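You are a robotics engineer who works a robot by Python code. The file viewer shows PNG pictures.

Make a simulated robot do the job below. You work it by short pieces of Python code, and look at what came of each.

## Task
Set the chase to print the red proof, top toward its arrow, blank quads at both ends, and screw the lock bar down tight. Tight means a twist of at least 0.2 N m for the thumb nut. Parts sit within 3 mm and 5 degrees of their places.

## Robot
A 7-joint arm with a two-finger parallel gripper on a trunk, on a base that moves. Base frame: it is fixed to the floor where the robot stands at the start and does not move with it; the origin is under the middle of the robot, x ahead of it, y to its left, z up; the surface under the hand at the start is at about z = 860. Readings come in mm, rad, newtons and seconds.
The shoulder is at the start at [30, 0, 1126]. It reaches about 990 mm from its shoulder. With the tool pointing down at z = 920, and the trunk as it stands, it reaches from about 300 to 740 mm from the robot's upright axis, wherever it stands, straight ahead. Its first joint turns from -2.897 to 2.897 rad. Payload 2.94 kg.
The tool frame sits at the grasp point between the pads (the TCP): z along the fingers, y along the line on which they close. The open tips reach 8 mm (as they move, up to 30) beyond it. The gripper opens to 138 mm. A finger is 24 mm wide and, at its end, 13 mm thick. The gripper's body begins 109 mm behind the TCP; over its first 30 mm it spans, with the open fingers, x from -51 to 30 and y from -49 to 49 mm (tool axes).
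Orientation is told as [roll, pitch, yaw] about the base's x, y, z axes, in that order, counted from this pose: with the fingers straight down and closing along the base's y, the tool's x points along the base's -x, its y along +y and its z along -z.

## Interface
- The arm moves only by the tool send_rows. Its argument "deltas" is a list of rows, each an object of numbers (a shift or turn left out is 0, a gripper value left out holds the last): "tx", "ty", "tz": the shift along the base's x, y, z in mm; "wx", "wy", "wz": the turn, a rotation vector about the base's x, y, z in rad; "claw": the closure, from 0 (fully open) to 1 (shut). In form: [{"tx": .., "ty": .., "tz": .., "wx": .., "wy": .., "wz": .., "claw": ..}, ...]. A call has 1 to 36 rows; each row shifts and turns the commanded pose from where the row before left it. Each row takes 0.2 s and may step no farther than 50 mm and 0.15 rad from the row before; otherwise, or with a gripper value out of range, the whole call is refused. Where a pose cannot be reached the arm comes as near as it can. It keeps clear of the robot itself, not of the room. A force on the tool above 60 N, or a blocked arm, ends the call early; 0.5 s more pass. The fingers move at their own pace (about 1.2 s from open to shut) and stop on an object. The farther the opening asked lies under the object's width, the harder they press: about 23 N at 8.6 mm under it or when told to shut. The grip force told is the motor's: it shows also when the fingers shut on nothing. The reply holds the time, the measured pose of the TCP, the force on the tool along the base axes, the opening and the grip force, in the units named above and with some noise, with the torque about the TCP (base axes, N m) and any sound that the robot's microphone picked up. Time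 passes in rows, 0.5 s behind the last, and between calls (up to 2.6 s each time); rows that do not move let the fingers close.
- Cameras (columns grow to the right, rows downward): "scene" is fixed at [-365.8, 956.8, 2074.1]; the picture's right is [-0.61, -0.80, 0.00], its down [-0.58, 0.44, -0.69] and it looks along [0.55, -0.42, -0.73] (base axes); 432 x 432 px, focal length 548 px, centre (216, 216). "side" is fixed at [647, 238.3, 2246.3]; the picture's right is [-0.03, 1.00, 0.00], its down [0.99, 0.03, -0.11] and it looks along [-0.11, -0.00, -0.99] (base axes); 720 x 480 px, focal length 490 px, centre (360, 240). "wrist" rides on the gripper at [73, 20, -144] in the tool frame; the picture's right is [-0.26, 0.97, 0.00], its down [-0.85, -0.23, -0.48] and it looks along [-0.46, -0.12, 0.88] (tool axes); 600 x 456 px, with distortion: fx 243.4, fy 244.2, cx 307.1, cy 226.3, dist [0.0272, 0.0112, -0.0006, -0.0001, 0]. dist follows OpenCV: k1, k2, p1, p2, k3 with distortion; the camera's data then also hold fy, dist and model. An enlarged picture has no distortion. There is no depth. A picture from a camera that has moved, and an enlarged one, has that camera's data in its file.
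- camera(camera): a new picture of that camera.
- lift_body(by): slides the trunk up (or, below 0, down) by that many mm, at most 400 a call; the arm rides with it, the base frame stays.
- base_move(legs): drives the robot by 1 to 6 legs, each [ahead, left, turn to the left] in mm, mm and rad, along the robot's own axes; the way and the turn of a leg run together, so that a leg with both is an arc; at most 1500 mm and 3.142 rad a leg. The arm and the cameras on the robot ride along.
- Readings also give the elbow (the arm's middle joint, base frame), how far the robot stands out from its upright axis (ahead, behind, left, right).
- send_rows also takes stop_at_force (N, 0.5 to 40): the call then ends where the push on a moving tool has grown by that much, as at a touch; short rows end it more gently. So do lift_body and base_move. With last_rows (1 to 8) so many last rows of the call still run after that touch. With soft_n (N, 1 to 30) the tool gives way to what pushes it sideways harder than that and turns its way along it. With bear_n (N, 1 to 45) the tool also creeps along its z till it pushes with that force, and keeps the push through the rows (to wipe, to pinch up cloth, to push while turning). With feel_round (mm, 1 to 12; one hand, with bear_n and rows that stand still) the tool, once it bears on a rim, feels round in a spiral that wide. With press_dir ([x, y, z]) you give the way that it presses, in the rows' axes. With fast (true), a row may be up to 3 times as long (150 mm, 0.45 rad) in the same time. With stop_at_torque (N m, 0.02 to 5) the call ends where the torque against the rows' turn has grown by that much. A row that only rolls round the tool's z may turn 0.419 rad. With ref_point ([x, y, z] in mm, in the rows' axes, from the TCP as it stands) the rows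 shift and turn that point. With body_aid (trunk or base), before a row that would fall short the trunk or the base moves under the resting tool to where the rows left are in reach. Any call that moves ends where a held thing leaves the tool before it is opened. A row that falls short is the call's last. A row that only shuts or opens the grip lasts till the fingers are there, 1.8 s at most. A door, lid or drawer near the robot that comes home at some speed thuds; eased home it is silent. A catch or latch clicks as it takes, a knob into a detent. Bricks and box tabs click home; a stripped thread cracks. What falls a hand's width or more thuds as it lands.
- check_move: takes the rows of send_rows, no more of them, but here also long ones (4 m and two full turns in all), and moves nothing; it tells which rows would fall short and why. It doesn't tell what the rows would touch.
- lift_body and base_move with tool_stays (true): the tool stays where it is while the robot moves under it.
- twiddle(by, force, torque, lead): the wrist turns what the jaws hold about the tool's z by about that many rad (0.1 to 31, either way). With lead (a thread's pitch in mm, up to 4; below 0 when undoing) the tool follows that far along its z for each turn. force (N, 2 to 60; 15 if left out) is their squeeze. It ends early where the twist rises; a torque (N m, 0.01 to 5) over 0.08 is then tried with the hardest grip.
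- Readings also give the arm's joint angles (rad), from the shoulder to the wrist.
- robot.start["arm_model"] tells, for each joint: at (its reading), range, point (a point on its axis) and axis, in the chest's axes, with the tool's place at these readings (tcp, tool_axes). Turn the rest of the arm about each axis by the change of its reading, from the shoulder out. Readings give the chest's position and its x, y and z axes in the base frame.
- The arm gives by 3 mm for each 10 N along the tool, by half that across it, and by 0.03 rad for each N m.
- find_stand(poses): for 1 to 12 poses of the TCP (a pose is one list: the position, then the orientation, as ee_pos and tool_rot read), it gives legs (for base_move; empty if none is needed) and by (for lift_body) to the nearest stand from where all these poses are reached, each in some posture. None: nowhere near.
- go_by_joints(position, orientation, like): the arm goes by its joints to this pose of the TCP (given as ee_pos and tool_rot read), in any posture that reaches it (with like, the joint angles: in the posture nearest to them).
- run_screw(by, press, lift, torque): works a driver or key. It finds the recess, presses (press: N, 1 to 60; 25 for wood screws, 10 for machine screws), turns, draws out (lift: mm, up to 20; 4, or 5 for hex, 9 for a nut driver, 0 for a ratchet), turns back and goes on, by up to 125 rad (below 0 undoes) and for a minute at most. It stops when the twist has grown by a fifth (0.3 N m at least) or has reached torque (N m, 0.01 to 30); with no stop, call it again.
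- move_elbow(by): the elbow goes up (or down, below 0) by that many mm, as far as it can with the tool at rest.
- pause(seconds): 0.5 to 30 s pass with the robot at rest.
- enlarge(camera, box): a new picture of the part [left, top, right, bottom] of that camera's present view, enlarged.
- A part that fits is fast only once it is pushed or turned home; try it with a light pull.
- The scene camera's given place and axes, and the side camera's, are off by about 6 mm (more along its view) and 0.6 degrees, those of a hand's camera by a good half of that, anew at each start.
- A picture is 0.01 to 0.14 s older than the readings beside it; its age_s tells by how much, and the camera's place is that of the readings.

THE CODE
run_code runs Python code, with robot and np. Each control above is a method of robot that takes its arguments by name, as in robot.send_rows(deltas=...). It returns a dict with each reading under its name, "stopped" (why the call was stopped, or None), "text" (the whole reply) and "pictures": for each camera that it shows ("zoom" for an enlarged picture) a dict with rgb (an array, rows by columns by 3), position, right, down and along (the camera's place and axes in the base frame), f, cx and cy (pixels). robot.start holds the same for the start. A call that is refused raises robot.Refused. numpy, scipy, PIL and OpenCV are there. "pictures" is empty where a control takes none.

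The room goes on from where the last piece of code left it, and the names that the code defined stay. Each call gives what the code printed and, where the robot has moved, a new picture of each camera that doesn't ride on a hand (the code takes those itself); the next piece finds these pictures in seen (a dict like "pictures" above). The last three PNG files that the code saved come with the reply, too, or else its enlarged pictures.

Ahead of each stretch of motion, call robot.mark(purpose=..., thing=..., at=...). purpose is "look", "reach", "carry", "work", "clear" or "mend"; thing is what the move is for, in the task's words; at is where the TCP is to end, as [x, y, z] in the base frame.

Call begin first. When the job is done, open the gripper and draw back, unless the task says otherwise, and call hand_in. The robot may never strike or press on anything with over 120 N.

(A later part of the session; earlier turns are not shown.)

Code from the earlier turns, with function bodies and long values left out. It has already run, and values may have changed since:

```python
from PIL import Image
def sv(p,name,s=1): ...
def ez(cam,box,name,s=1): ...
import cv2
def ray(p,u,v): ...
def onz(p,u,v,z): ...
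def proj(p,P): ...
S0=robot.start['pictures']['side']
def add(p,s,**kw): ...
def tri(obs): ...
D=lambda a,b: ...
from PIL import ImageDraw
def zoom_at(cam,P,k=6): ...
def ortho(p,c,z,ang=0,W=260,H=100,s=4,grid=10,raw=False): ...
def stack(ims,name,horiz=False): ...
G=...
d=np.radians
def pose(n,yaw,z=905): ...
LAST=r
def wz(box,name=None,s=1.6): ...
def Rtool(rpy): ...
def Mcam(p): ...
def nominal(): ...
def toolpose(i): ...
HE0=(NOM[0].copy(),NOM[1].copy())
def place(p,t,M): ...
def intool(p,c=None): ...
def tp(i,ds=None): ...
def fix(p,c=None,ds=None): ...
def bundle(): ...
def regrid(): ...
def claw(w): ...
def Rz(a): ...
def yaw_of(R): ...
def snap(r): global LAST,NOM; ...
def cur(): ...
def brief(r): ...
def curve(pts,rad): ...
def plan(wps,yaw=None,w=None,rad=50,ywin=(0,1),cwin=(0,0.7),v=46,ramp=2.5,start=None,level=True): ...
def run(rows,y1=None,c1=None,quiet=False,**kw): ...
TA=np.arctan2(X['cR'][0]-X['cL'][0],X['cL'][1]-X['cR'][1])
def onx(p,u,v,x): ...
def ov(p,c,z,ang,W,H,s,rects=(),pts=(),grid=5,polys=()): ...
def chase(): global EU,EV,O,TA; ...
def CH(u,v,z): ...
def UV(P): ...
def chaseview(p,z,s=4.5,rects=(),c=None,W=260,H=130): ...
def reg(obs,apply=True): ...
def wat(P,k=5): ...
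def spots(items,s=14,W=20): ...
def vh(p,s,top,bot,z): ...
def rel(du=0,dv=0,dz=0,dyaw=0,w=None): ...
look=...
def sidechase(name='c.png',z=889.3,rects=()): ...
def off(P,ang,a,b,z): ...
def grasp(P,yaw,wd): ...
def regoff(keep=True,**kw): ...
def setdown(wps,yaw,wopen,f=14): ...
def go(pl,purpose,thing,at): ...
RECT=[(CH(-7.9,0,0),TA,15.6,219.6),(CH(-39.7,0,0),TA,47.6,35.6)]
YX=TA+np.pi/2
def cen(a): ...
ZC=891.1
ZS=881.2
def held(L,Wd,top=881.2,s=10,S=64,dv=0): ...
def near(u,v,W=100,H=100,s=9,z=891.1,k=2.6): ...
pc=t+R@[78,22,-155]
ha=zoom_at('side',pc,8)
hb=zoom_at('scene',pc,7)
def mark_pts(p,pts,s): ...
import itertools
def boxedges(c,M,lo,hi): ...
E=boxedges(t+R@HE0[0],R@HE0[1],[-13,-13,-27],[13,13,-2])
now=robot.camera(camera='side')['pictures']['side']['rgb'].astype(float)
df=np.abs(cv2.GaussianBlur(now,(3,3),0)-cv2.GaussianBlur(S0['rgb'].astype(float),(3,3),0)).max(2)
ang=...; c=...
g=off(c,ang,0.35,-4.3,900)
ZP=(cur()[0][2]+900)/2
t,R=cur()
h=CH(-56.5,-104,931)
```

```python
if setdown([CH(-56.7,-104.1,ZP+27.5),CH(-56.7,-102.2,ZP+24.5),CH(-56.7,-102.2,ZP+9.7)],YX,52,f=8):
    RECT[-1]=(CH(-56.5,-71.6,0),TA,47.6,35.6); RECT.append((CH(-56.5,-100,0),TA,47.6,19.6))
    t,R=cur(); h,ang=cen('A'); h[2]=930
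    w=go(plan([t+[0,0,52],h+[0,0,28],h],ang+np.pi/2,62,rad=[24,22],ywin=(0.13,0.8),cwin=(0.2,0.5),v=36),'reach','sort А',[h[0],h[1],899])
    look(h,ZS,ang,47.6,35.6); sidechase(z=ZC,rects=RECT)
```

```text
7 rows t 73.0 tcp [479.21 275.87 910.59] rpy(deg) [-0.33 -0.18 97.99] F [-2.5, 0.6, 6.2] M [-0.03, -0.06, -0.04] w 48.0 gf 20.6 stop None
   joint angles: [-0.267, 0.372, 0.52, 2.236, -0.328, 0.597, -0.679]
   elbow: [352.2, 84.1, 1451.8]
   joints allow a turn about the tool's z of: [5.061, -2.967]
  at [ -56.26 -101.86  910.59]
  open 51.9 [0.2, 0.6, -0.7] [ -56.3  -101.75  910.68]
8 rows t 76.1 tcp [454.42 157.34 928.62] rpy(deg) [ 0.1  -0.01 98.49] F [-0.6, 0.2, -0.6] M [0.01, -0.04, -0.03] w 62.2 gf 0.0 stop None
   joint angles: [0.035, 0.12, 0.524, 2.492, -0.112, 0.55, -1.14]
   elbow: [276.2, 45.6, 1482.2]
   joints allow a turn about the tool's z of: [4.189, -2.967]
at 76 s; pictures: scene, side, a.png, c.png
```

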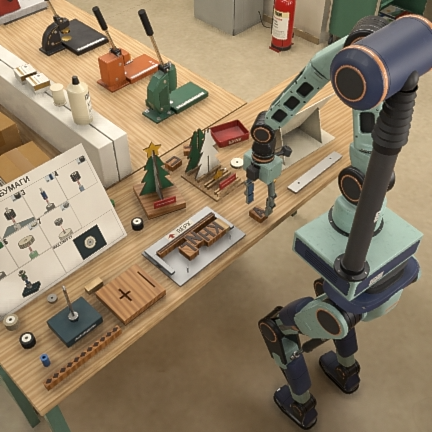

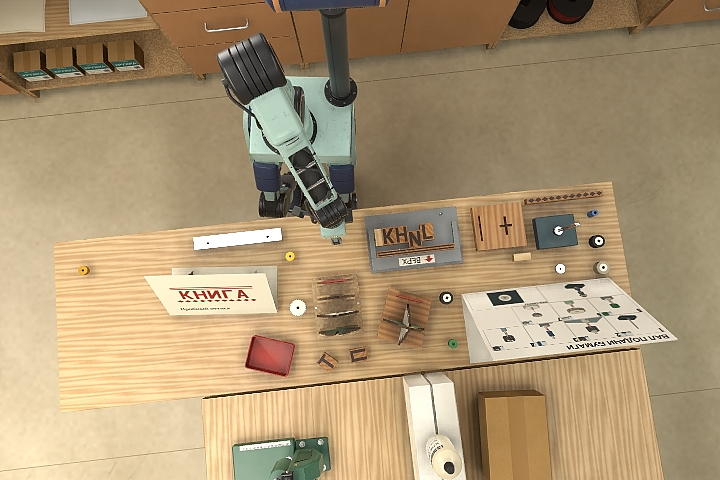

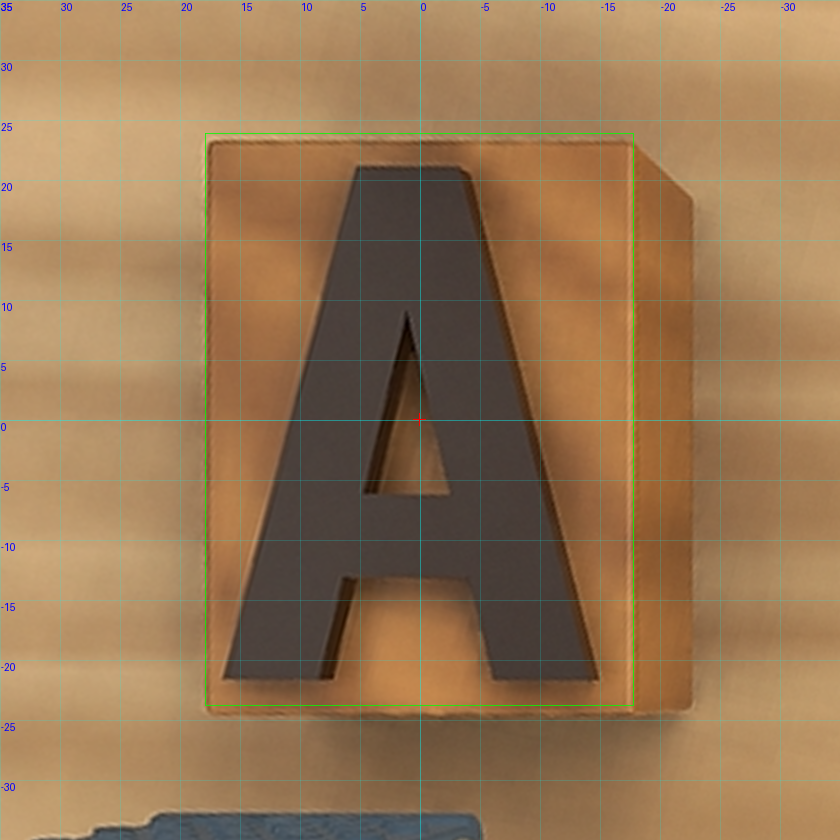

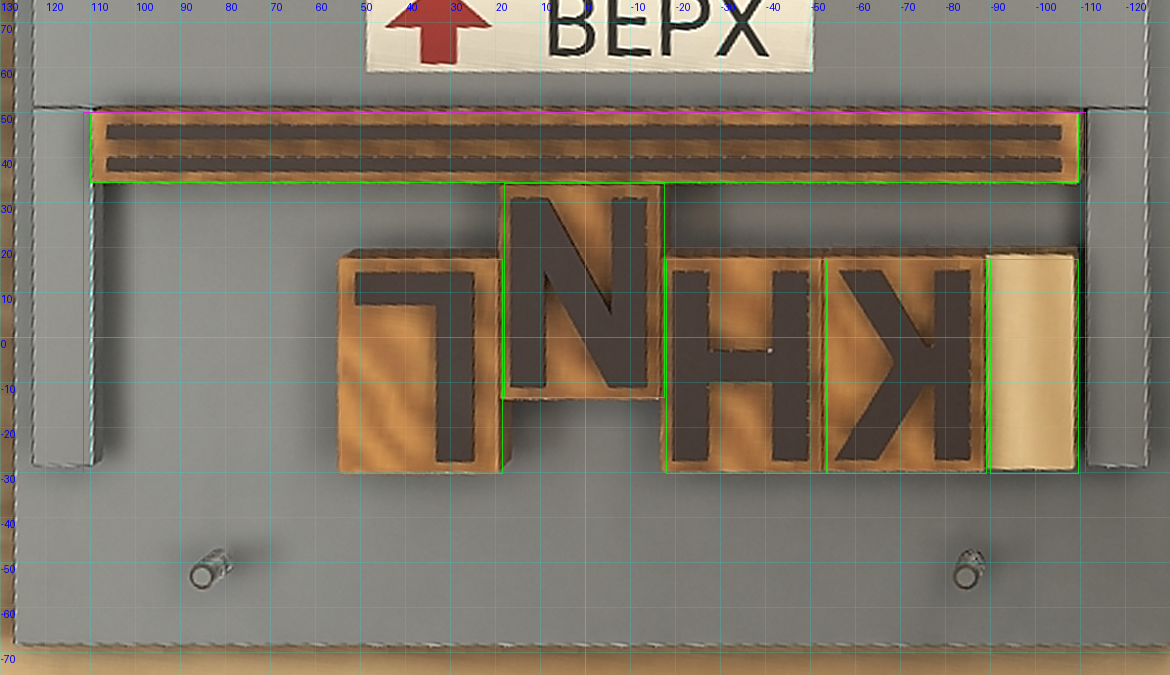

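```python
g=off(h,ang,-0.6,0.0,899)
print(robot.check_move(deltas=plan([g],ang+np.pi/2,v=25,ramp=1.5)[0])['text'])
w=grasp(g,ang+np.pi/2,47.6); ZP=(cur()[0][2]+899)/2
assert 45<LAST['width']<50 and np.linalg.norm(LAST['wrist_force'])<4
t,R=cur(); h=CH(-56.5,76,934)
w=go(plan([t+[0,0,72],h+[0,0,36],h],YX,rad=[32,28],v=40),'carry','sort А',CH(-56.5,72,909))
print(UV(cur()[0]))
RECT[1:]=[(CH(-39.7,1.25,0),TA,47.6,35.6),(CH(-56.5,37.1,0),TA,47.6,35.6),(CH(-56.5,-34.7,0),TA,47.6,35.6),(CH(-56.5,-70.6,0),TA,47.6,35.6),(CH(-56,-99,0),TA,47.6,19.6)]
stack([held(47.6,35.6),near(-50,15,100,90,8)],'a.png',True)
stack(spots(['lab1','lab2','arrow',CH(-60,111.5,879.9),'rLi']),'b.png',True)
```

```text
every row is in reach
5 rows t 77.8 tcp [454.55 157.41 898.01] rpy(deg) [-0.05  0.19 98.49] F [0.2, -0.2, 0.6] M [0.01, -0.03, 0.02] w 47.9 gf 20.8 stop None
   mean force: [-0.22, 0.12, 0.0]
   joint angles: [-0.024, 0.22, 0.473, 2.512, -0.243, 0.445, -1.012]
   elbow: [313.0, 48.4, 1471.4]
   joints allow a turn about the tool's z of: [5.411, -2.967]
13 rows t 80.8 tcp [455.01 451.73 933.19] rpy(deg) [ 0.04 -0.06 97.98] F [0.1, 0.6, 0.4] M [-0.01, 0.02, 0.0] w 47.9 gf 20.4 stop None
   joint angles: [-0.597, 0.602, 0.572, 1.792, -0.412, 0.867, -0.353]
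   elbow: [381.3, 174.8, 1407.8]
   joints allow a turn about the tool's z of: [4.363, -3.142]
[-56.14  75.66 933.19]
at 81 s; pictures: scene, side, a.png, b.png
```

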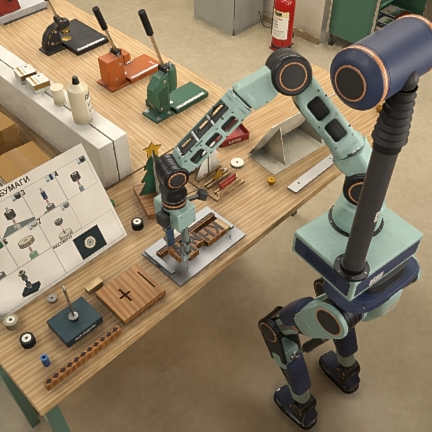

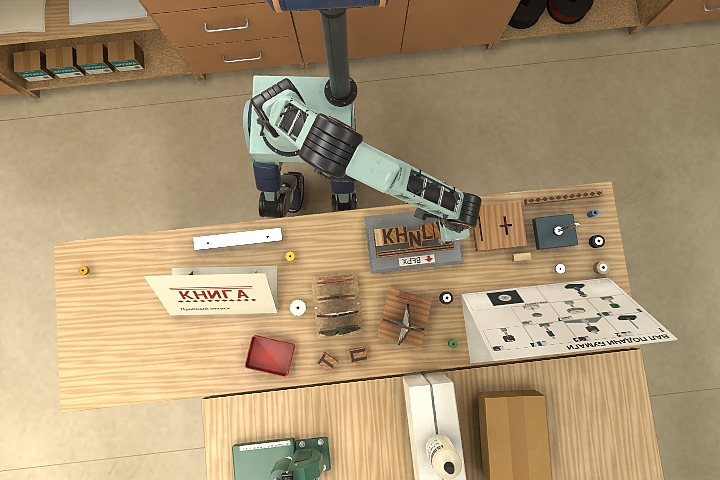

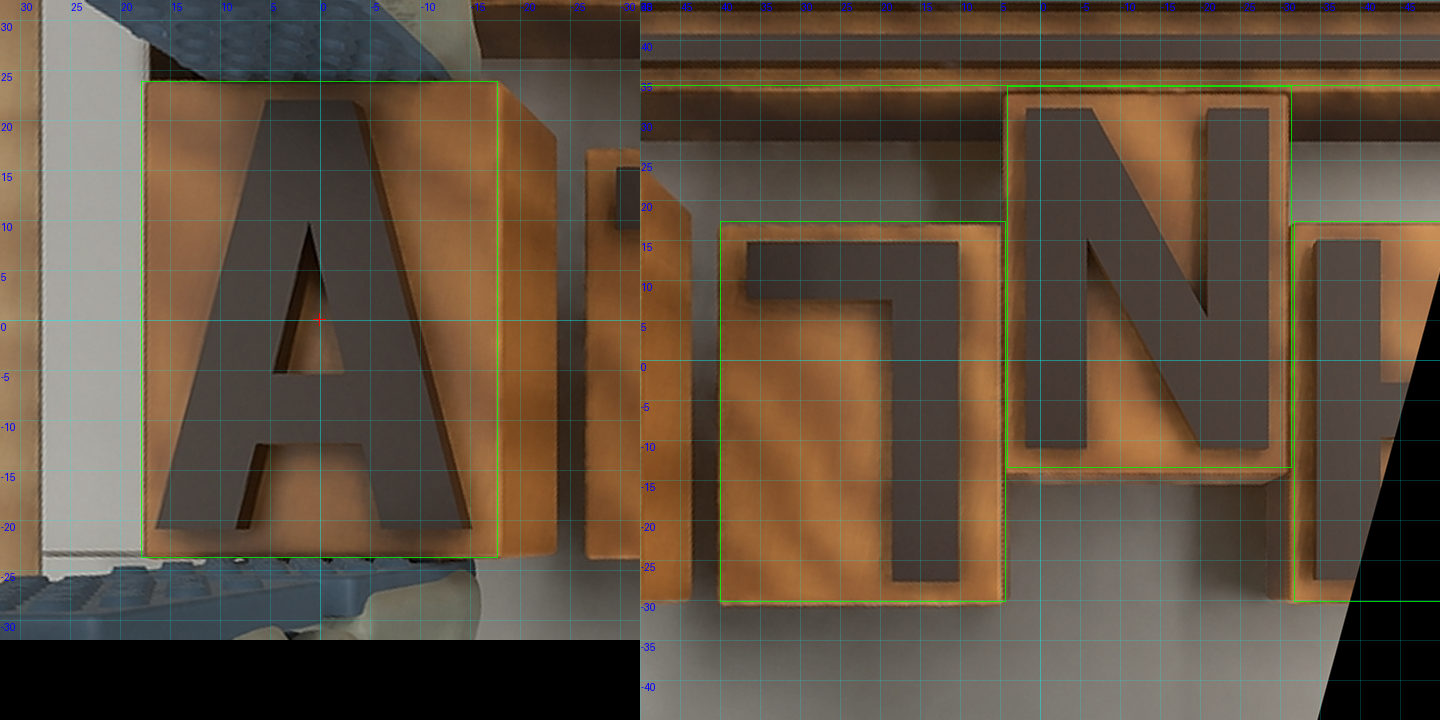

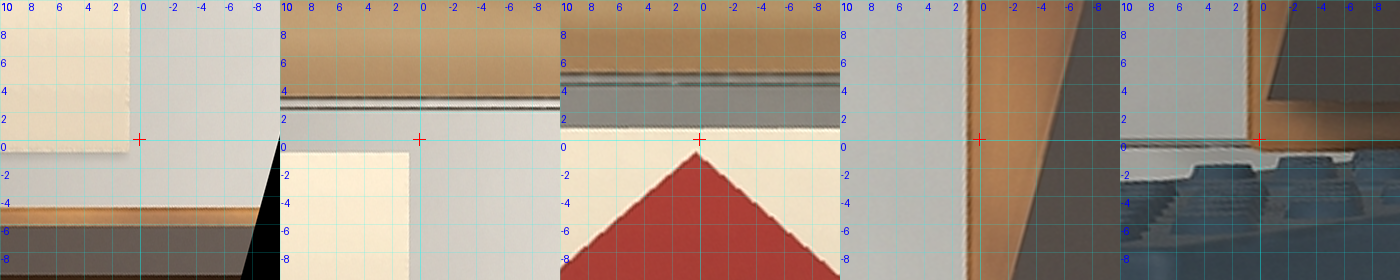

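```python
if setdown([CH(-57.1,75.4,ZP+12.3),CH(-57.1,72.7,ZP+11.3),CH(-57.1,72.6,ZP+10)],YX,52):
    RECT[1:]=[(CH(-39.7,0,0),TA,47.6,35.6)]+[(CH(-56.5,v,0),TA,47.6,35.6) for v in(36,-36,-72,72)]+[(CH(-56,-100,0),TA,47.6,19.6)]
    t,R=cur(); c,ang=cen('q2'); h=off(c,ang,3.8,0,930); sh=np.array([-75,180,0.])
    e=h-sh+[0,0,40]
    w=go(plan([t+[0,0,60],e],ang,60,rad=30,ywin=(0.14,1),cwin=(0.2,0.5),v=40),'reach','blank quad',[h[0],h[1],900])
    r=robot.base_move(legs=[[-75,180,0]]); r.pop('pictures',None); w=snap(r); brief(r); print(r['robot x, y, heading'])
    look(c,879.2,ang,19.6,47.6); sidechase(z=ZC,rects=RECT)
```

```text
8 rows t 82.5 tcp [453.96 448.55 909.1 ] rpy(deg) [-0.   -0.09 98.04] F [0.4, 0.0, -0.3] M [0.02, 0.02, 0.03] w 47.9 gf 20.8 stop None
   joint angles: [-0.611, 0.637, 0.546, 1.819, -0.44, 0.81, -0.332]
   elbow: [387.5, 178.0, 1400.4]
   joints allow a turn about the tool's z of: [4.363, -3.142]
  at [-57.62  72.65 909.1 ]
  open 51.9 [-0.4, 0.6, 0.3] [-57.49  72.46 909.11]
15 rows t 86.8 tcp [601.79 503.05 971.03] rpy(deg) [-0.16  0.07  6.27] F [0.5, 0.0, -0.2] M [-0.02, 0.01, 0.03] w 60.0 gf 0.0 stop None
   joint angles: [-0.771, 0.819, 0.185, 1.166, -0.148, 1.171, 0.845]
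   elbow: [407.9, 235.6, 1348.3]
   joints allow a turn about the tool's z of: [2.443, -4.189]
t 89.0 tcp [527.77 681.19 970.82] rpy(deg) [-0.12  0.2   6.48] F [-0.1, -0.6, 1.7] M [0.01, 0.04, -0.01] w 60.0 gf 0.0 stop None
   joint angles: [-0.77, 0.82, 0.187, 1.166, -0.147, 1.171, 0.841]
   elbow: [331.6, 411.1, 1346.2]
[99.9, 207.5, -0.0]
at 89 s; pictures: scene, side, a.png, c.png
```

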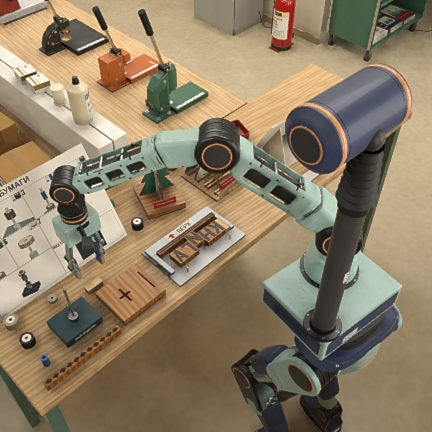

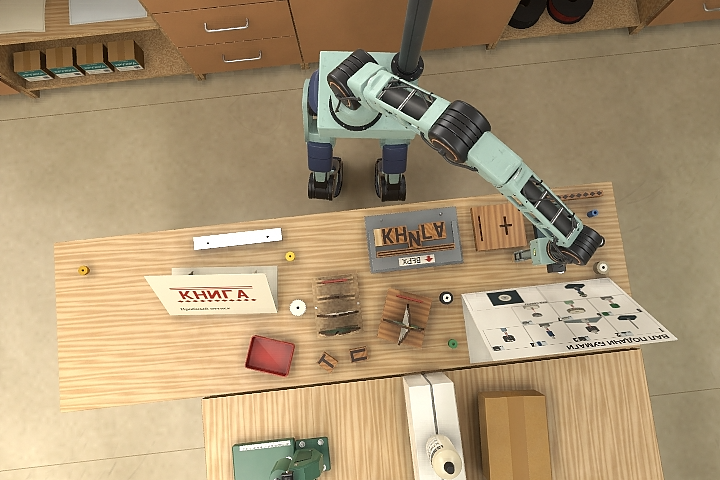

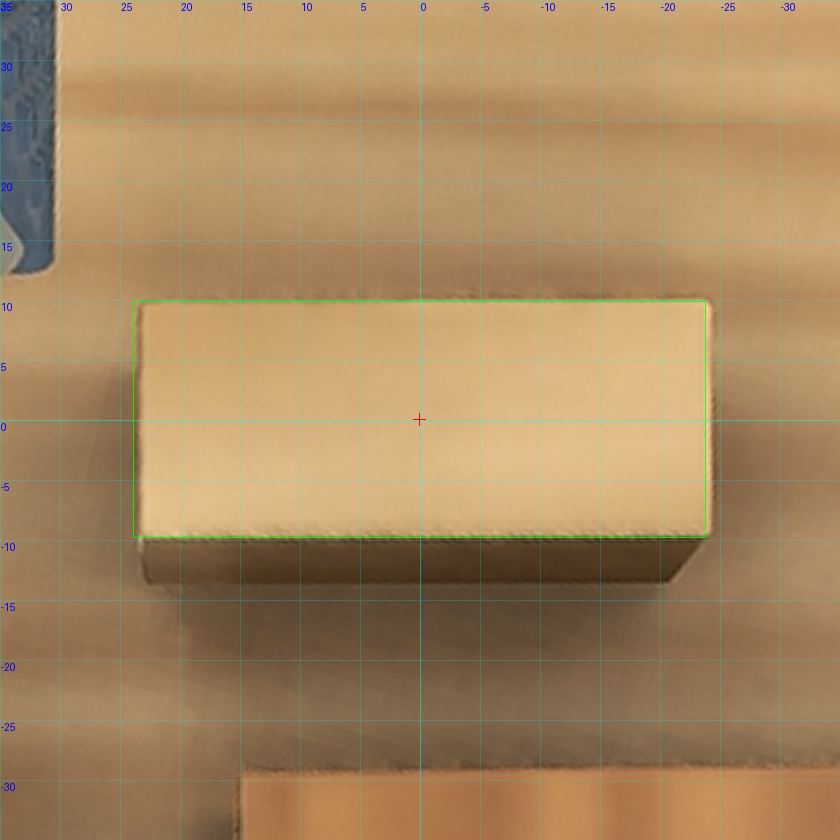

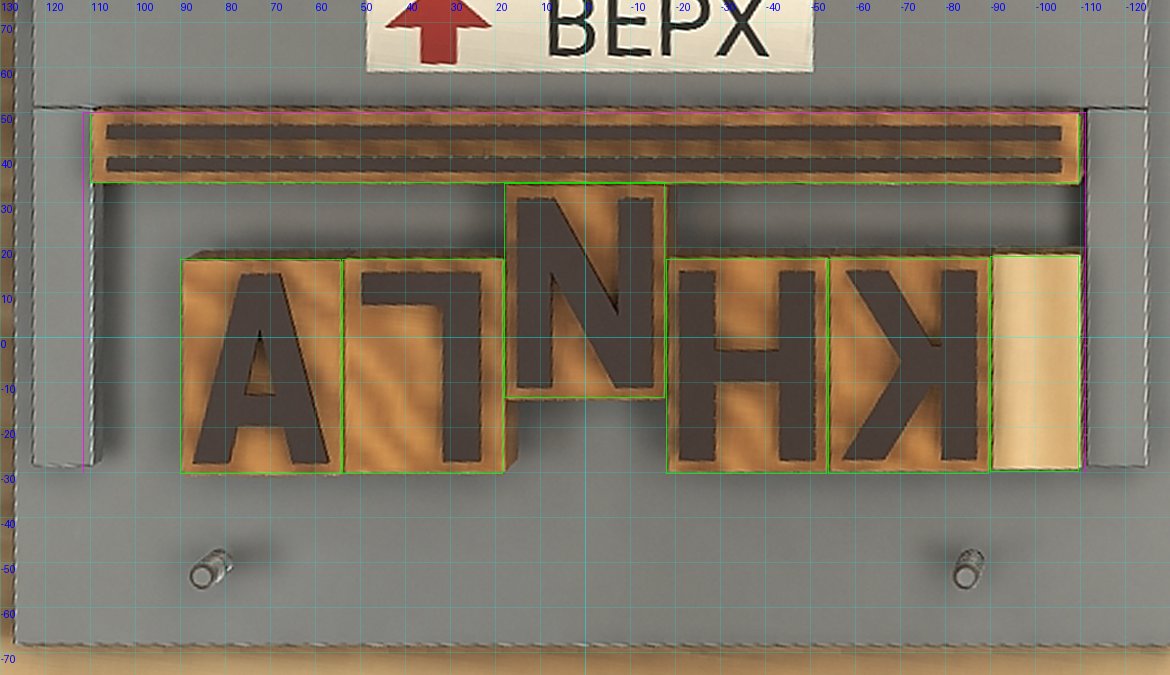

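```python
g=off(c,ang,0.1+3.6,-0.4,900.8)
w=grasp(g,ang+d(0.2),47.6); ZP=(cur()[0][2]+900.8)/2
assert 45<LAST['width']<50 and np.linalg.norm(LAST['wrist_force'])<4
t,R=cur(); h=CH(-56.5,104.8,932)
w=go(plan([t+[0,0,72],h+[0,0,38],h],YX,rad=[32,28],ywin=(0.13,0.88),v=40),'carry','blank quad',CH(-56.5,104,911))
print(UV(cur()[0]))
stack([held(47.6,19.6,879.2,dv=-3.6),near(-50,55,100,90,8)],'a.png',True)
stack(spots([CH(0,124.8,879.9),'arrow','rLo','rLi','sL']),'b.png',True)
```

```text
7 rows t 91.3 tcp [527.25 685.08 899.92] rpy(deg) [ 0.19 -0.09  6.95] F [-0.2, -0.6, 0.4] M [0.01, 0.03, 0.0] w 47.9 gf 20.9 stop None
   mean force: [0.15, -0.16, 0.16]
   joint angles: [-0.777, 0.906, 0.175, 1.218, -0.159, 1.028, 0.845]
   elbow: [342.6, 423.6, 1323.3]
   joints allow a turn about the tool's z of: [2.618, -4.189]
16 rows t 94.9 tcp [450.01 480.37 932.05] rpy(deg) [-0.2   0.21 97.84] F [-0.7, 0.3, 0.2] M [-0.02, -0.02, -0.01] w 47.9 gf 20.7 stop None
   joint angles: [-0.255, 0.433, 0.531, 2.053, -0.328, 0.737, -0.719]
   elbow: [296.6, 270.9, 1440.3]
   joints allow a turn about the tool's z of: [4.887, -2.967]
[-57.17 104.71 932.05]
at 95 s; pictures: scene, side, a.png, b.png
```

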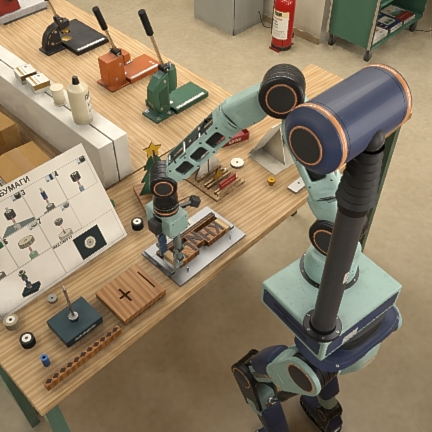

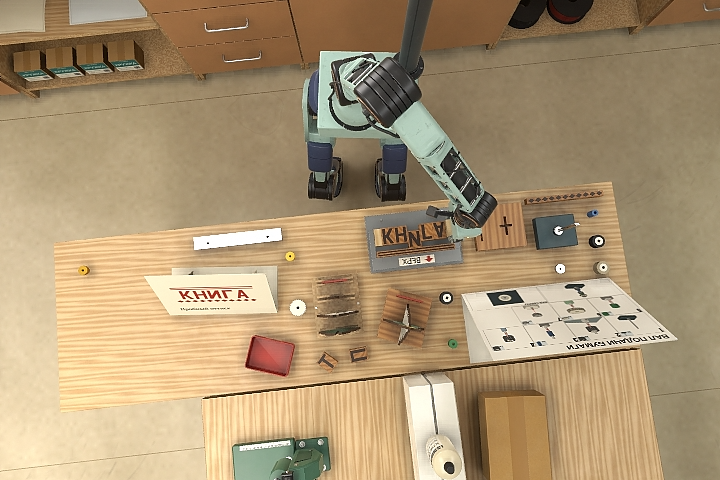

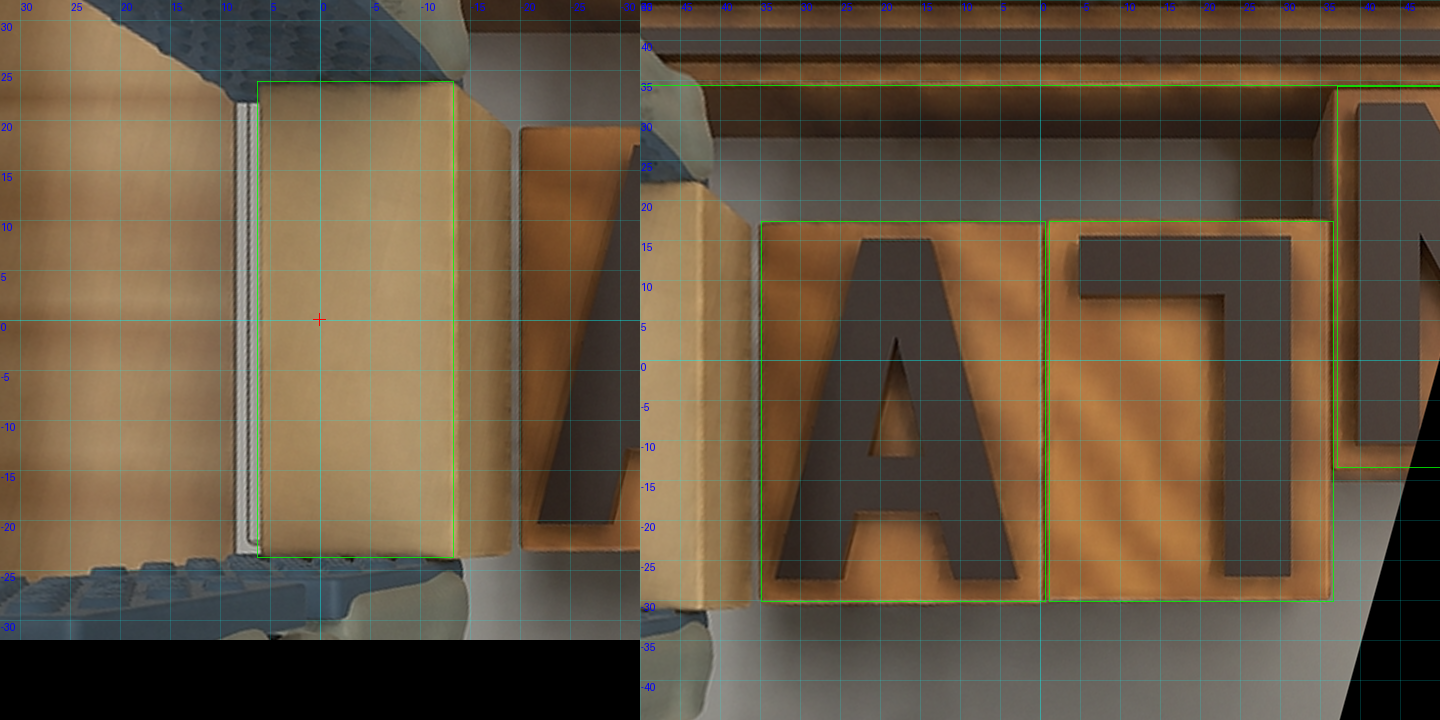

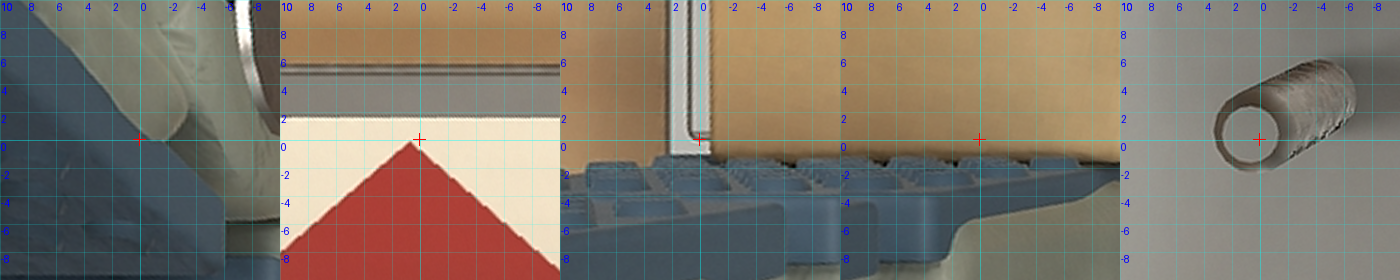

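```python
if setdown([CH(-56.6,104.9,ZP+24),CH(-56.4,104.7,ZP+10.3)],YX,52,f=8):
    RECT.append((CH(-56.5,100.2,0),TA,47.6,19.6))
    t,R=cur(); h=G['dia'].copy(); h[2]=934
    w=go(plan([t+[0,0,62],h+[0,0,40],h],YX,30,rad=[30,30],cwin=(0.13,0.5),v=42),'reach','diamond border',[h[0],h[1],899])
    wj=wz([150,0,450,330]); ov(wj,h,881.2,TA,250,60,5,[(h,TA,15.6,219.6)],[h],10).save('a.png'); sidechase(z=ZC,rects=RECT)
    stack([ov(wat(off(h,TA,0,v,881.2),5),off(h,TA,0,v,0),881.2,TA,30,30,14,[(h,TA,15.6,219.6)],[],2) for v in(104,0,-104)],'b.png',True)
```

```text
7 rows t 96.5 tcp [450.86 480.77 911.72] rpy(deg) [ 0.16 -0.18 97.89] F [-0.2, -0.2, -1.1] M [0.01, 0.01, -0.02] w 47.9 gf 20.8 stop None
   joint angles: [-0.269, 0.48, 0.51, 2.058, -0.354, 0.688, -0.702]
   elbow: [310.1, 278.4, 1431.4]
   joints allow a turn about the tool's z of: [4.887, -2.967]
  at [-56.27 104.99 911.72]
  open 52.3 [0.4, 0.5, 0.1] [-56.37 104.95 911.75]
13 rows t 100.2 tcp [350.24 805.91 933.64] rpy(deg) [-0.19 -0.13 97.88] F [-0.3, 0.0, 0.0] M [-0.02, -0.01, -0.03] w 30.1 gf 0.1 stop None
   joint angles: [-0.967, 0.956, 0.497, 1.103, -0.438, 1.176, -0.264]
   elbow: [293.6, 471.1, 1311.9]
   joints allow a turn about the tool's z of: [3.665, -2.967]
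at 100 s; pictures: scene, side, a.png, c.png, b.png
```

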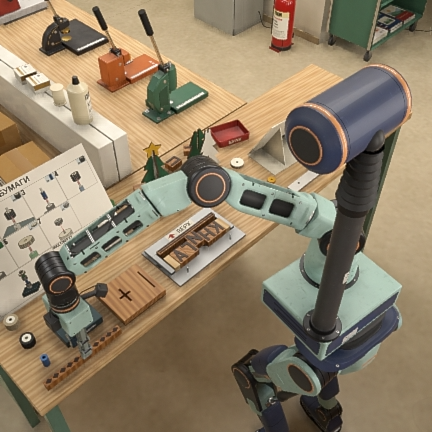

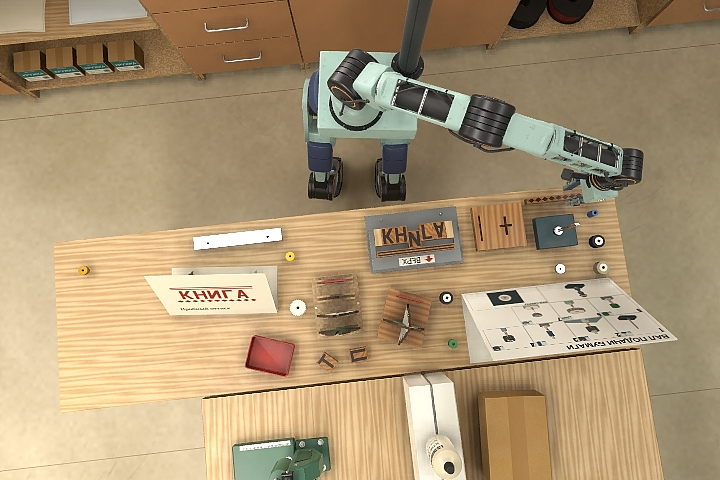

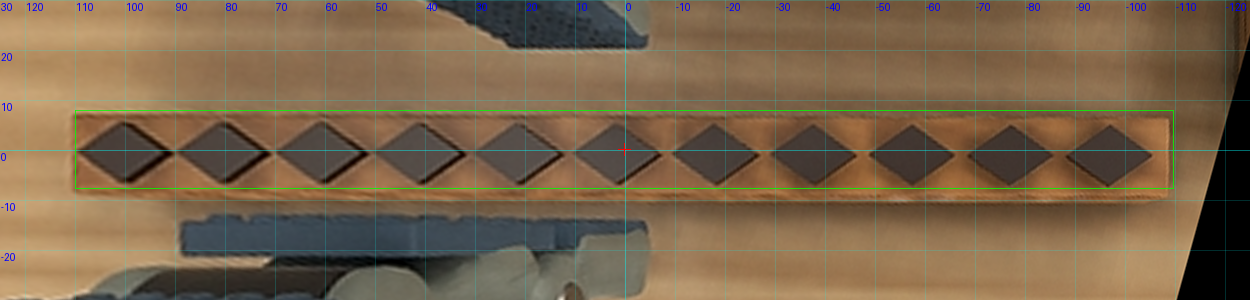

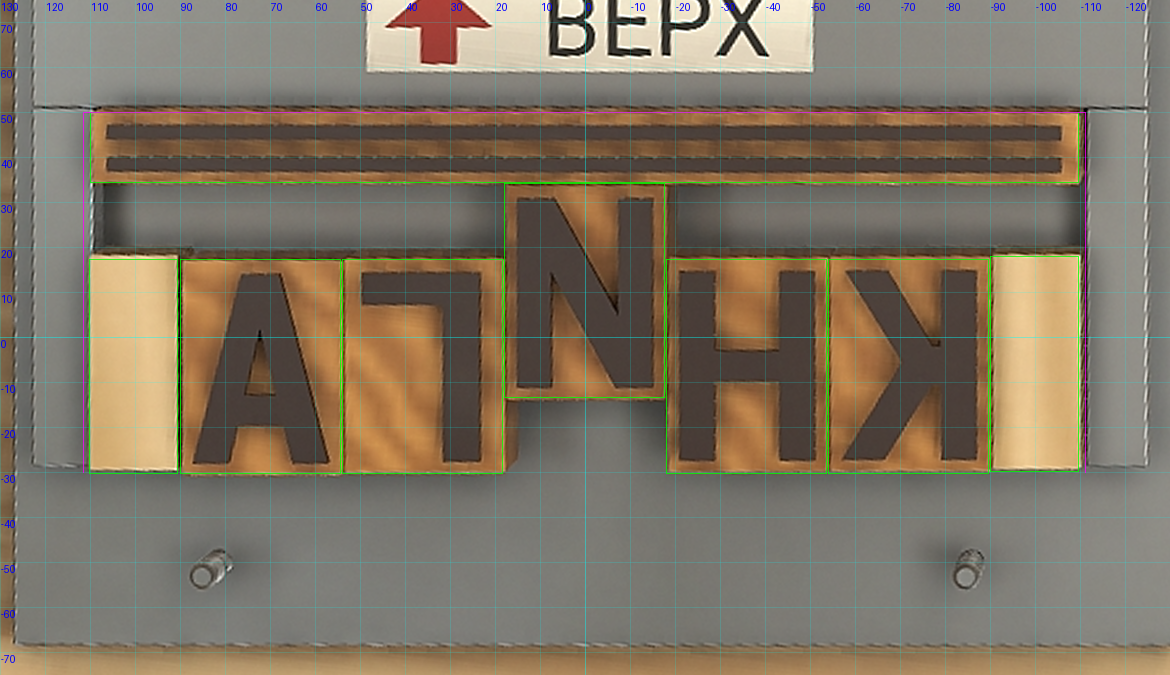

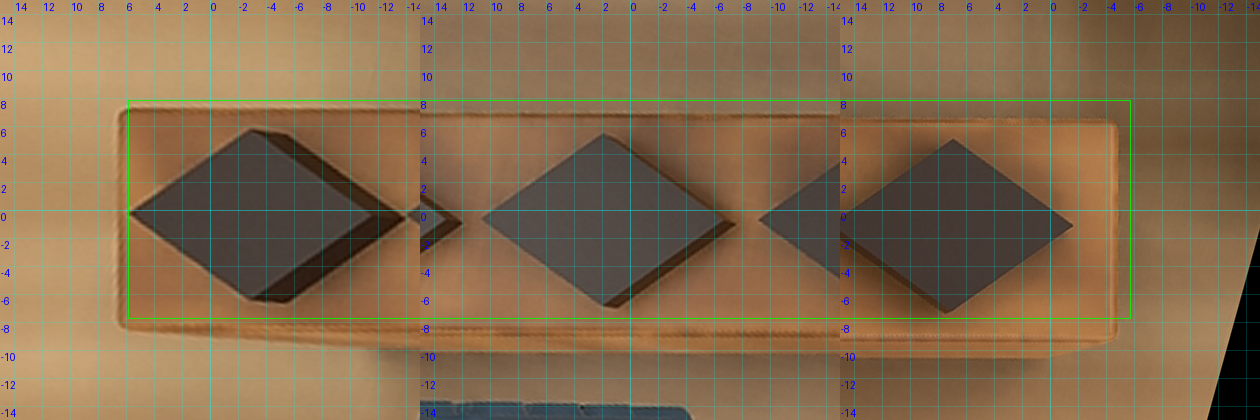

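```python
g=off(h,TA,-1.0,0.85,897)
w=grasp(g,YX-d(0.2),15.6); ZP=(cur()[0][2]+897)/2
assert 14<LAST['width']<18 and np.linalg.norm(LAST['wrist_force'])<4
t,R=cur(); h=CH(-90.2,0,935)
w=go(plan([t+[0,0,72],h+[0,0,32],h],YX,rad=[30,26],v=40),'carry','diamond border',CH(-87.5,0,907))
print(UV(cur()[0]))
t,R=cur(); zt=t[2]-ZP+881.2; u0,v0,_=UV(t)
stack([ov(wat(CH(-90,v,zt),5),CH(-90,v,0),zt,TA,30,30,14,[(CH(-90,0,0),TA,15.6,219.6)],[],2) for v in(104,0,-104)],'a.png',True)
stack(spots(['sR','rRi','lab1',CH(-80.3,-54,891.1),'sL']),'b.png',True); sv(w,'c.png',1.5)
```

```text
5 rows t 101.9 tcp [349.81 807.16 896.82] rpy(deg) [-0.14 -0.07 97.87] F [0.4, -0.1, 0.4] M [-0.07, 0.02, -0.03] w 16.0 gf 22.9 stop None
   mean force: [-0.23, -0.03, 0.11]
   joint angles: [-0.972, 1.002, 0.48, 1.124, -0.45, 1.112, -0.251]
   elbow: [296.9, 478.5, 1295.9]
   joints allow a turn about the tool's z of: [3.84, -2.967]
16 rows t 105.5 tcp [429.82 370.9  934.85] rpy(deg) [ 0.13  0.04 97.96] F [-0.4, -0.4, -1.3] M [0.0, 0.0, 0.01] w 16.0 gf 22.5 stop None
   joint angles: [-0.005, 0.253, 0.532, 2.302, -0.216, 0.634, -1.009]
   elbow: [244.5, 227.6, 1468.1]
   joints allow a turn about the tool's z of: [5.236, -2.793]
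[-92.17  -0.96 934.85]
at 106 s; pictures: scene, side, a.png, b.png, c.png
```

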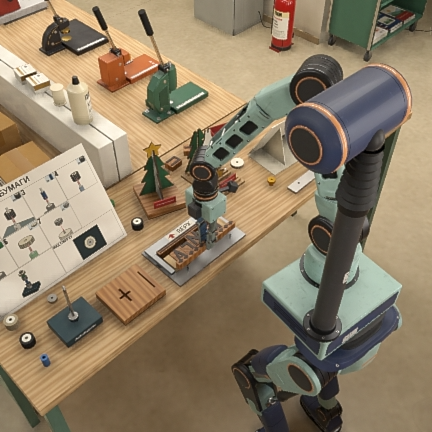

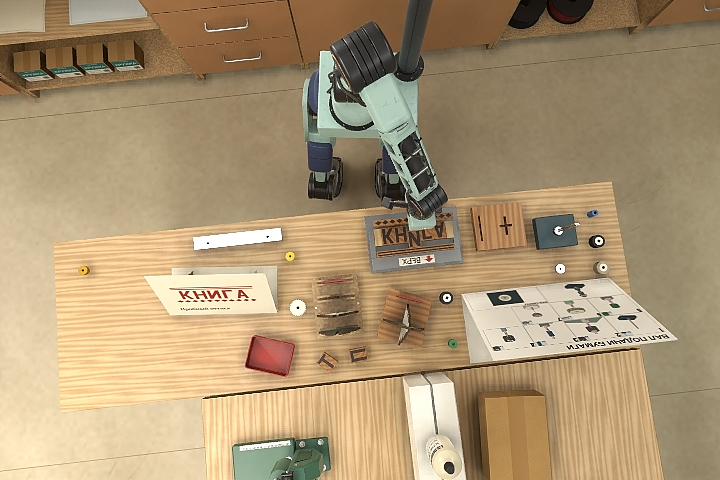

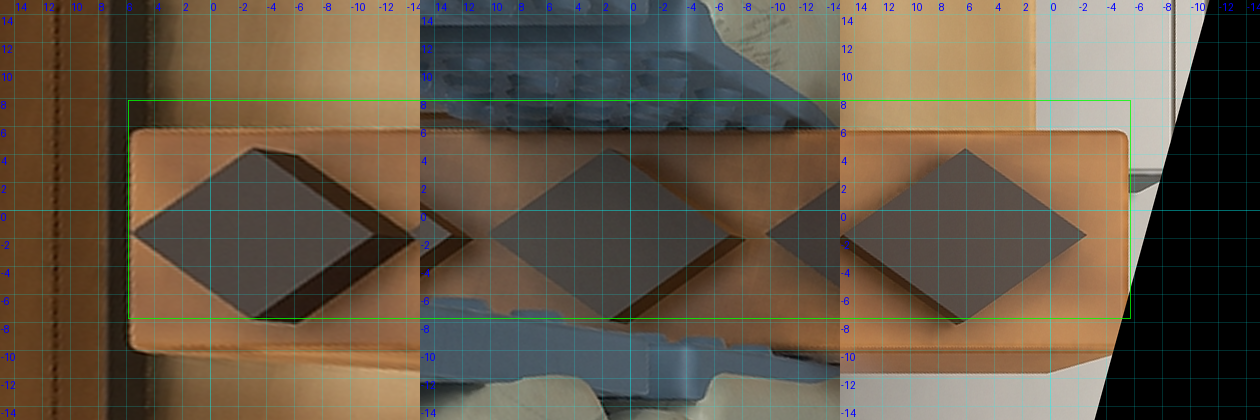

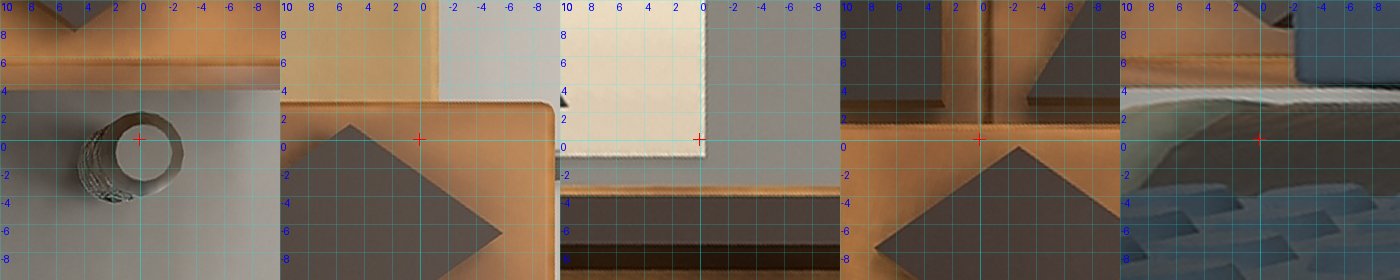

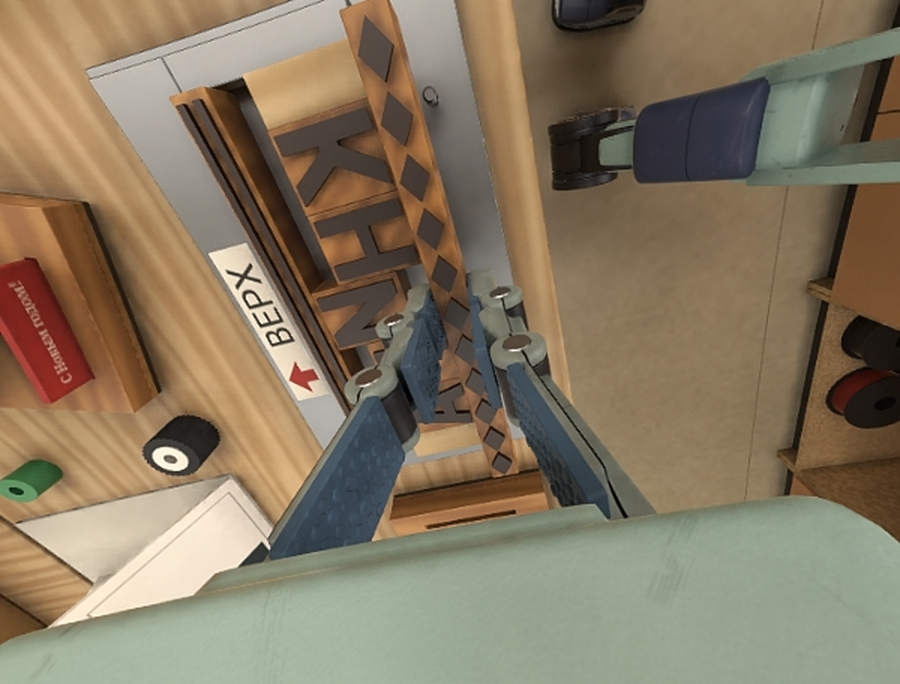

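```python
if setdown([CH(-91.3,-1.4,930),CH(-91.3,-1.5,ZP+12),CH(-89.7,-1.5,ZP+11.2),CH(-89.6,-1.5,ZP+10.2)],YX,20.5,f=8):
    t,R=cur(); u0,v0,_=UV(t)
    w=go(plan([t+[0,0,28],CH(-48,0,932),CH(-48,0,922)],YX,108,rad=[7,8],cwin=(0.3,0.85),v=12,ramp=1.5),'reach','diamond border',CH(-48,0,902))
    print(UV(cur()[0])); sv(w,'b.png',1.5)
    fa=wz([150,200,260,284]); fb=wz([360,150,470,234]); stack([Image.fromarray(f['rgb']) for f in(fa,fb)],'a.png',True)
    stack(spots(['sR','rRi',CH(-96.3,-105,891.1),CH(-96.3,-40,891.1),'lab1']),'c.png',True)
```

```text
8 rows t 107.3 tcp [433.25 372.15 906.67] rpy(deg) [ 0.09 -0.02 97.85] F [-1.0, 0.0, -1.1] M [0.01, 0.01, 0.01] w 16.0 gf 22.4 stop None
   joint angles: [-0.047, 0.33, 0.489, 2.309, -0.291, 0.559, -0.946]
   elbow: [270.9, 231.3, 1458.0]
   joints allow a turn about the tool's z of: [5.236, -2.793]
  at [-88.6   -0.2  906.67]
  open 20.3 [-0.6, -0.7, 0.8] [-89.    -0.21 906.88]
8 rows t 110.0 tcp [473.23 377.26 923.22] rpy(deg) [-0.08  0.03 97.77] F [-0.3, 0.5, -0.6] M [-0.04, 0.0, 0.01] w 107.9 gf 0.1 stop None
   joint angles: [-0.024, 0.37, 0.489, 2.178, -0.284, 0.651, -0.997]
   elbow: [282.4, 225.5, 1456.9]
   joints allow a turn about the tool's z of: [5.236, -2.793]
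[-48.29  -0.61 923.22]
at 110 s; pictures: scene, side, b.png, a.png, c.png
```

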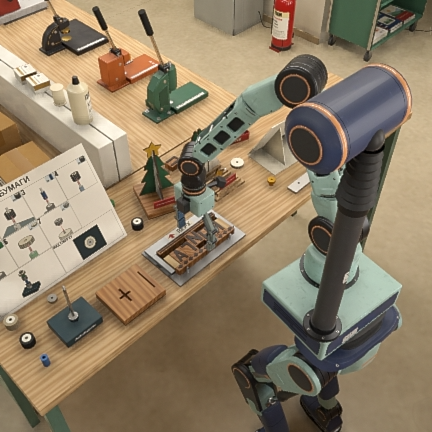

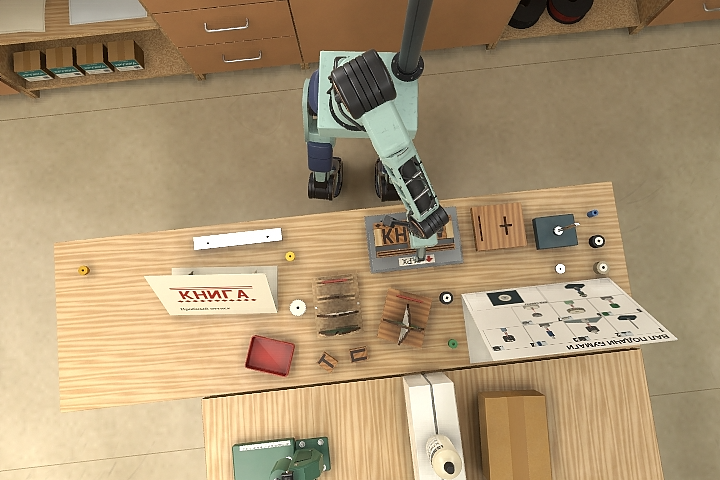

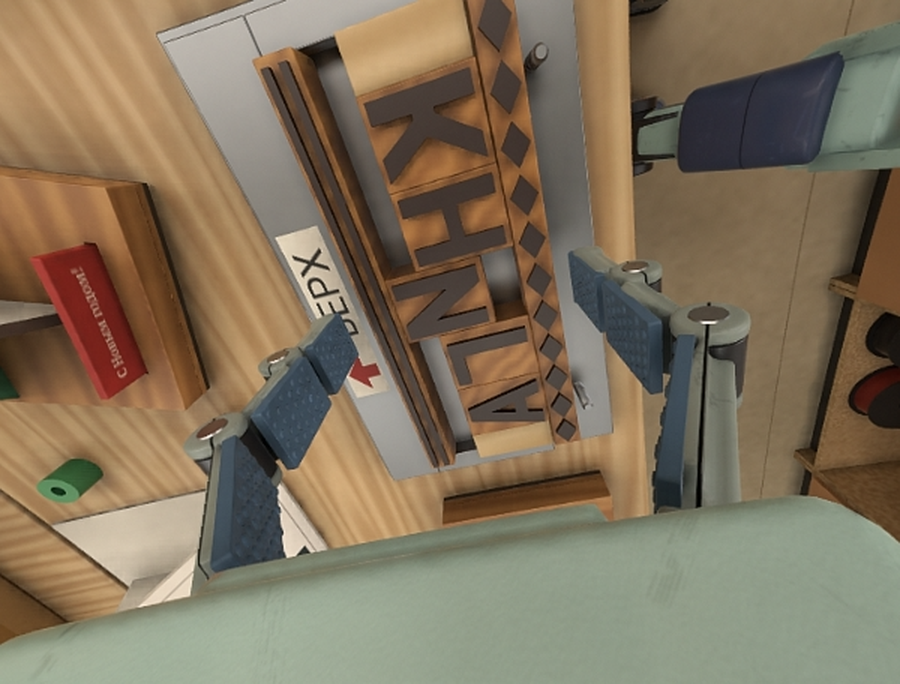

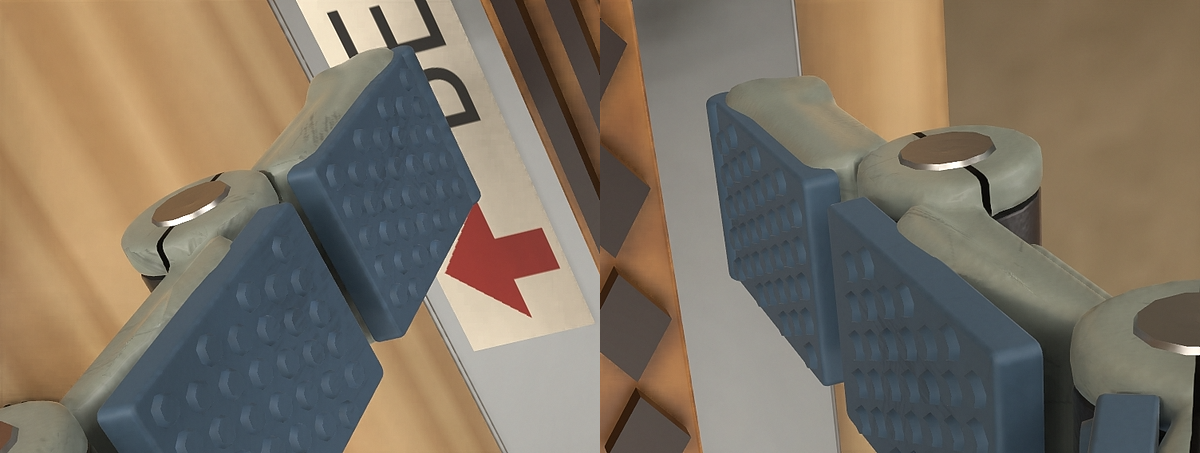

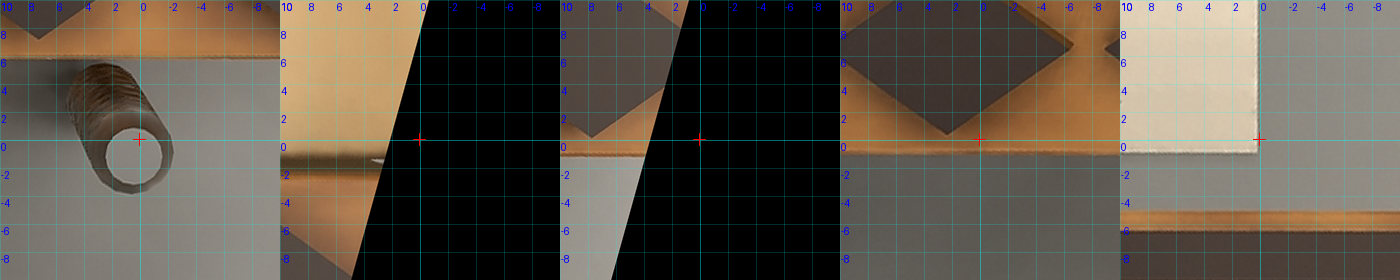

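```python
def ony(p,u,v,y):
    o,dd=ray(intool(p),u,v); return o+dd*(y-o[1])/dd[1]
print(ony(fa,411,44,-54.3),ony(fa,483,198,-54.3),onx(fa,411,44,11.9),onx(fa,483,198,-11.9),onx(fb,105,95,11.9),onx(fb,129,279,-11.9))
regoff(keep=False,sR=(-1.1,0.4),lab1=(-0.9,0.1))
p=zoom_at('side',CH(-60,-40,885))
stack([ov(p,CH(-80,-105,0),891.1,TA,40,40,12,[(CH(-88.4,0,0),TA,15.6,219.6)],[],2),ov(wat(CH(-85,105,891),5),CH(-80,105,0),891.1,TA,40,40,12,[(CH(-88.4,0,0),TA,15.6,219.6)],[],2)],'a.png',True)
```

```text
[ 11.47 -54.3   21.  ] [-12.91 -54.3   20.79] [ 11.9  -53.7   19.72] [-11.9  -53.33  18.73] [11.9  53.87 20.49] [-11.9   53.26  18.45]
reg [ 0.88 -0.15 -0.13] [ 0.15 -0.08  2.33] max res 1.5528778227259319
tcp in chase [-47.44  -0.87 923.09] yaw-TA 90.02777384735806
at 110 s; pictures: a.png
```

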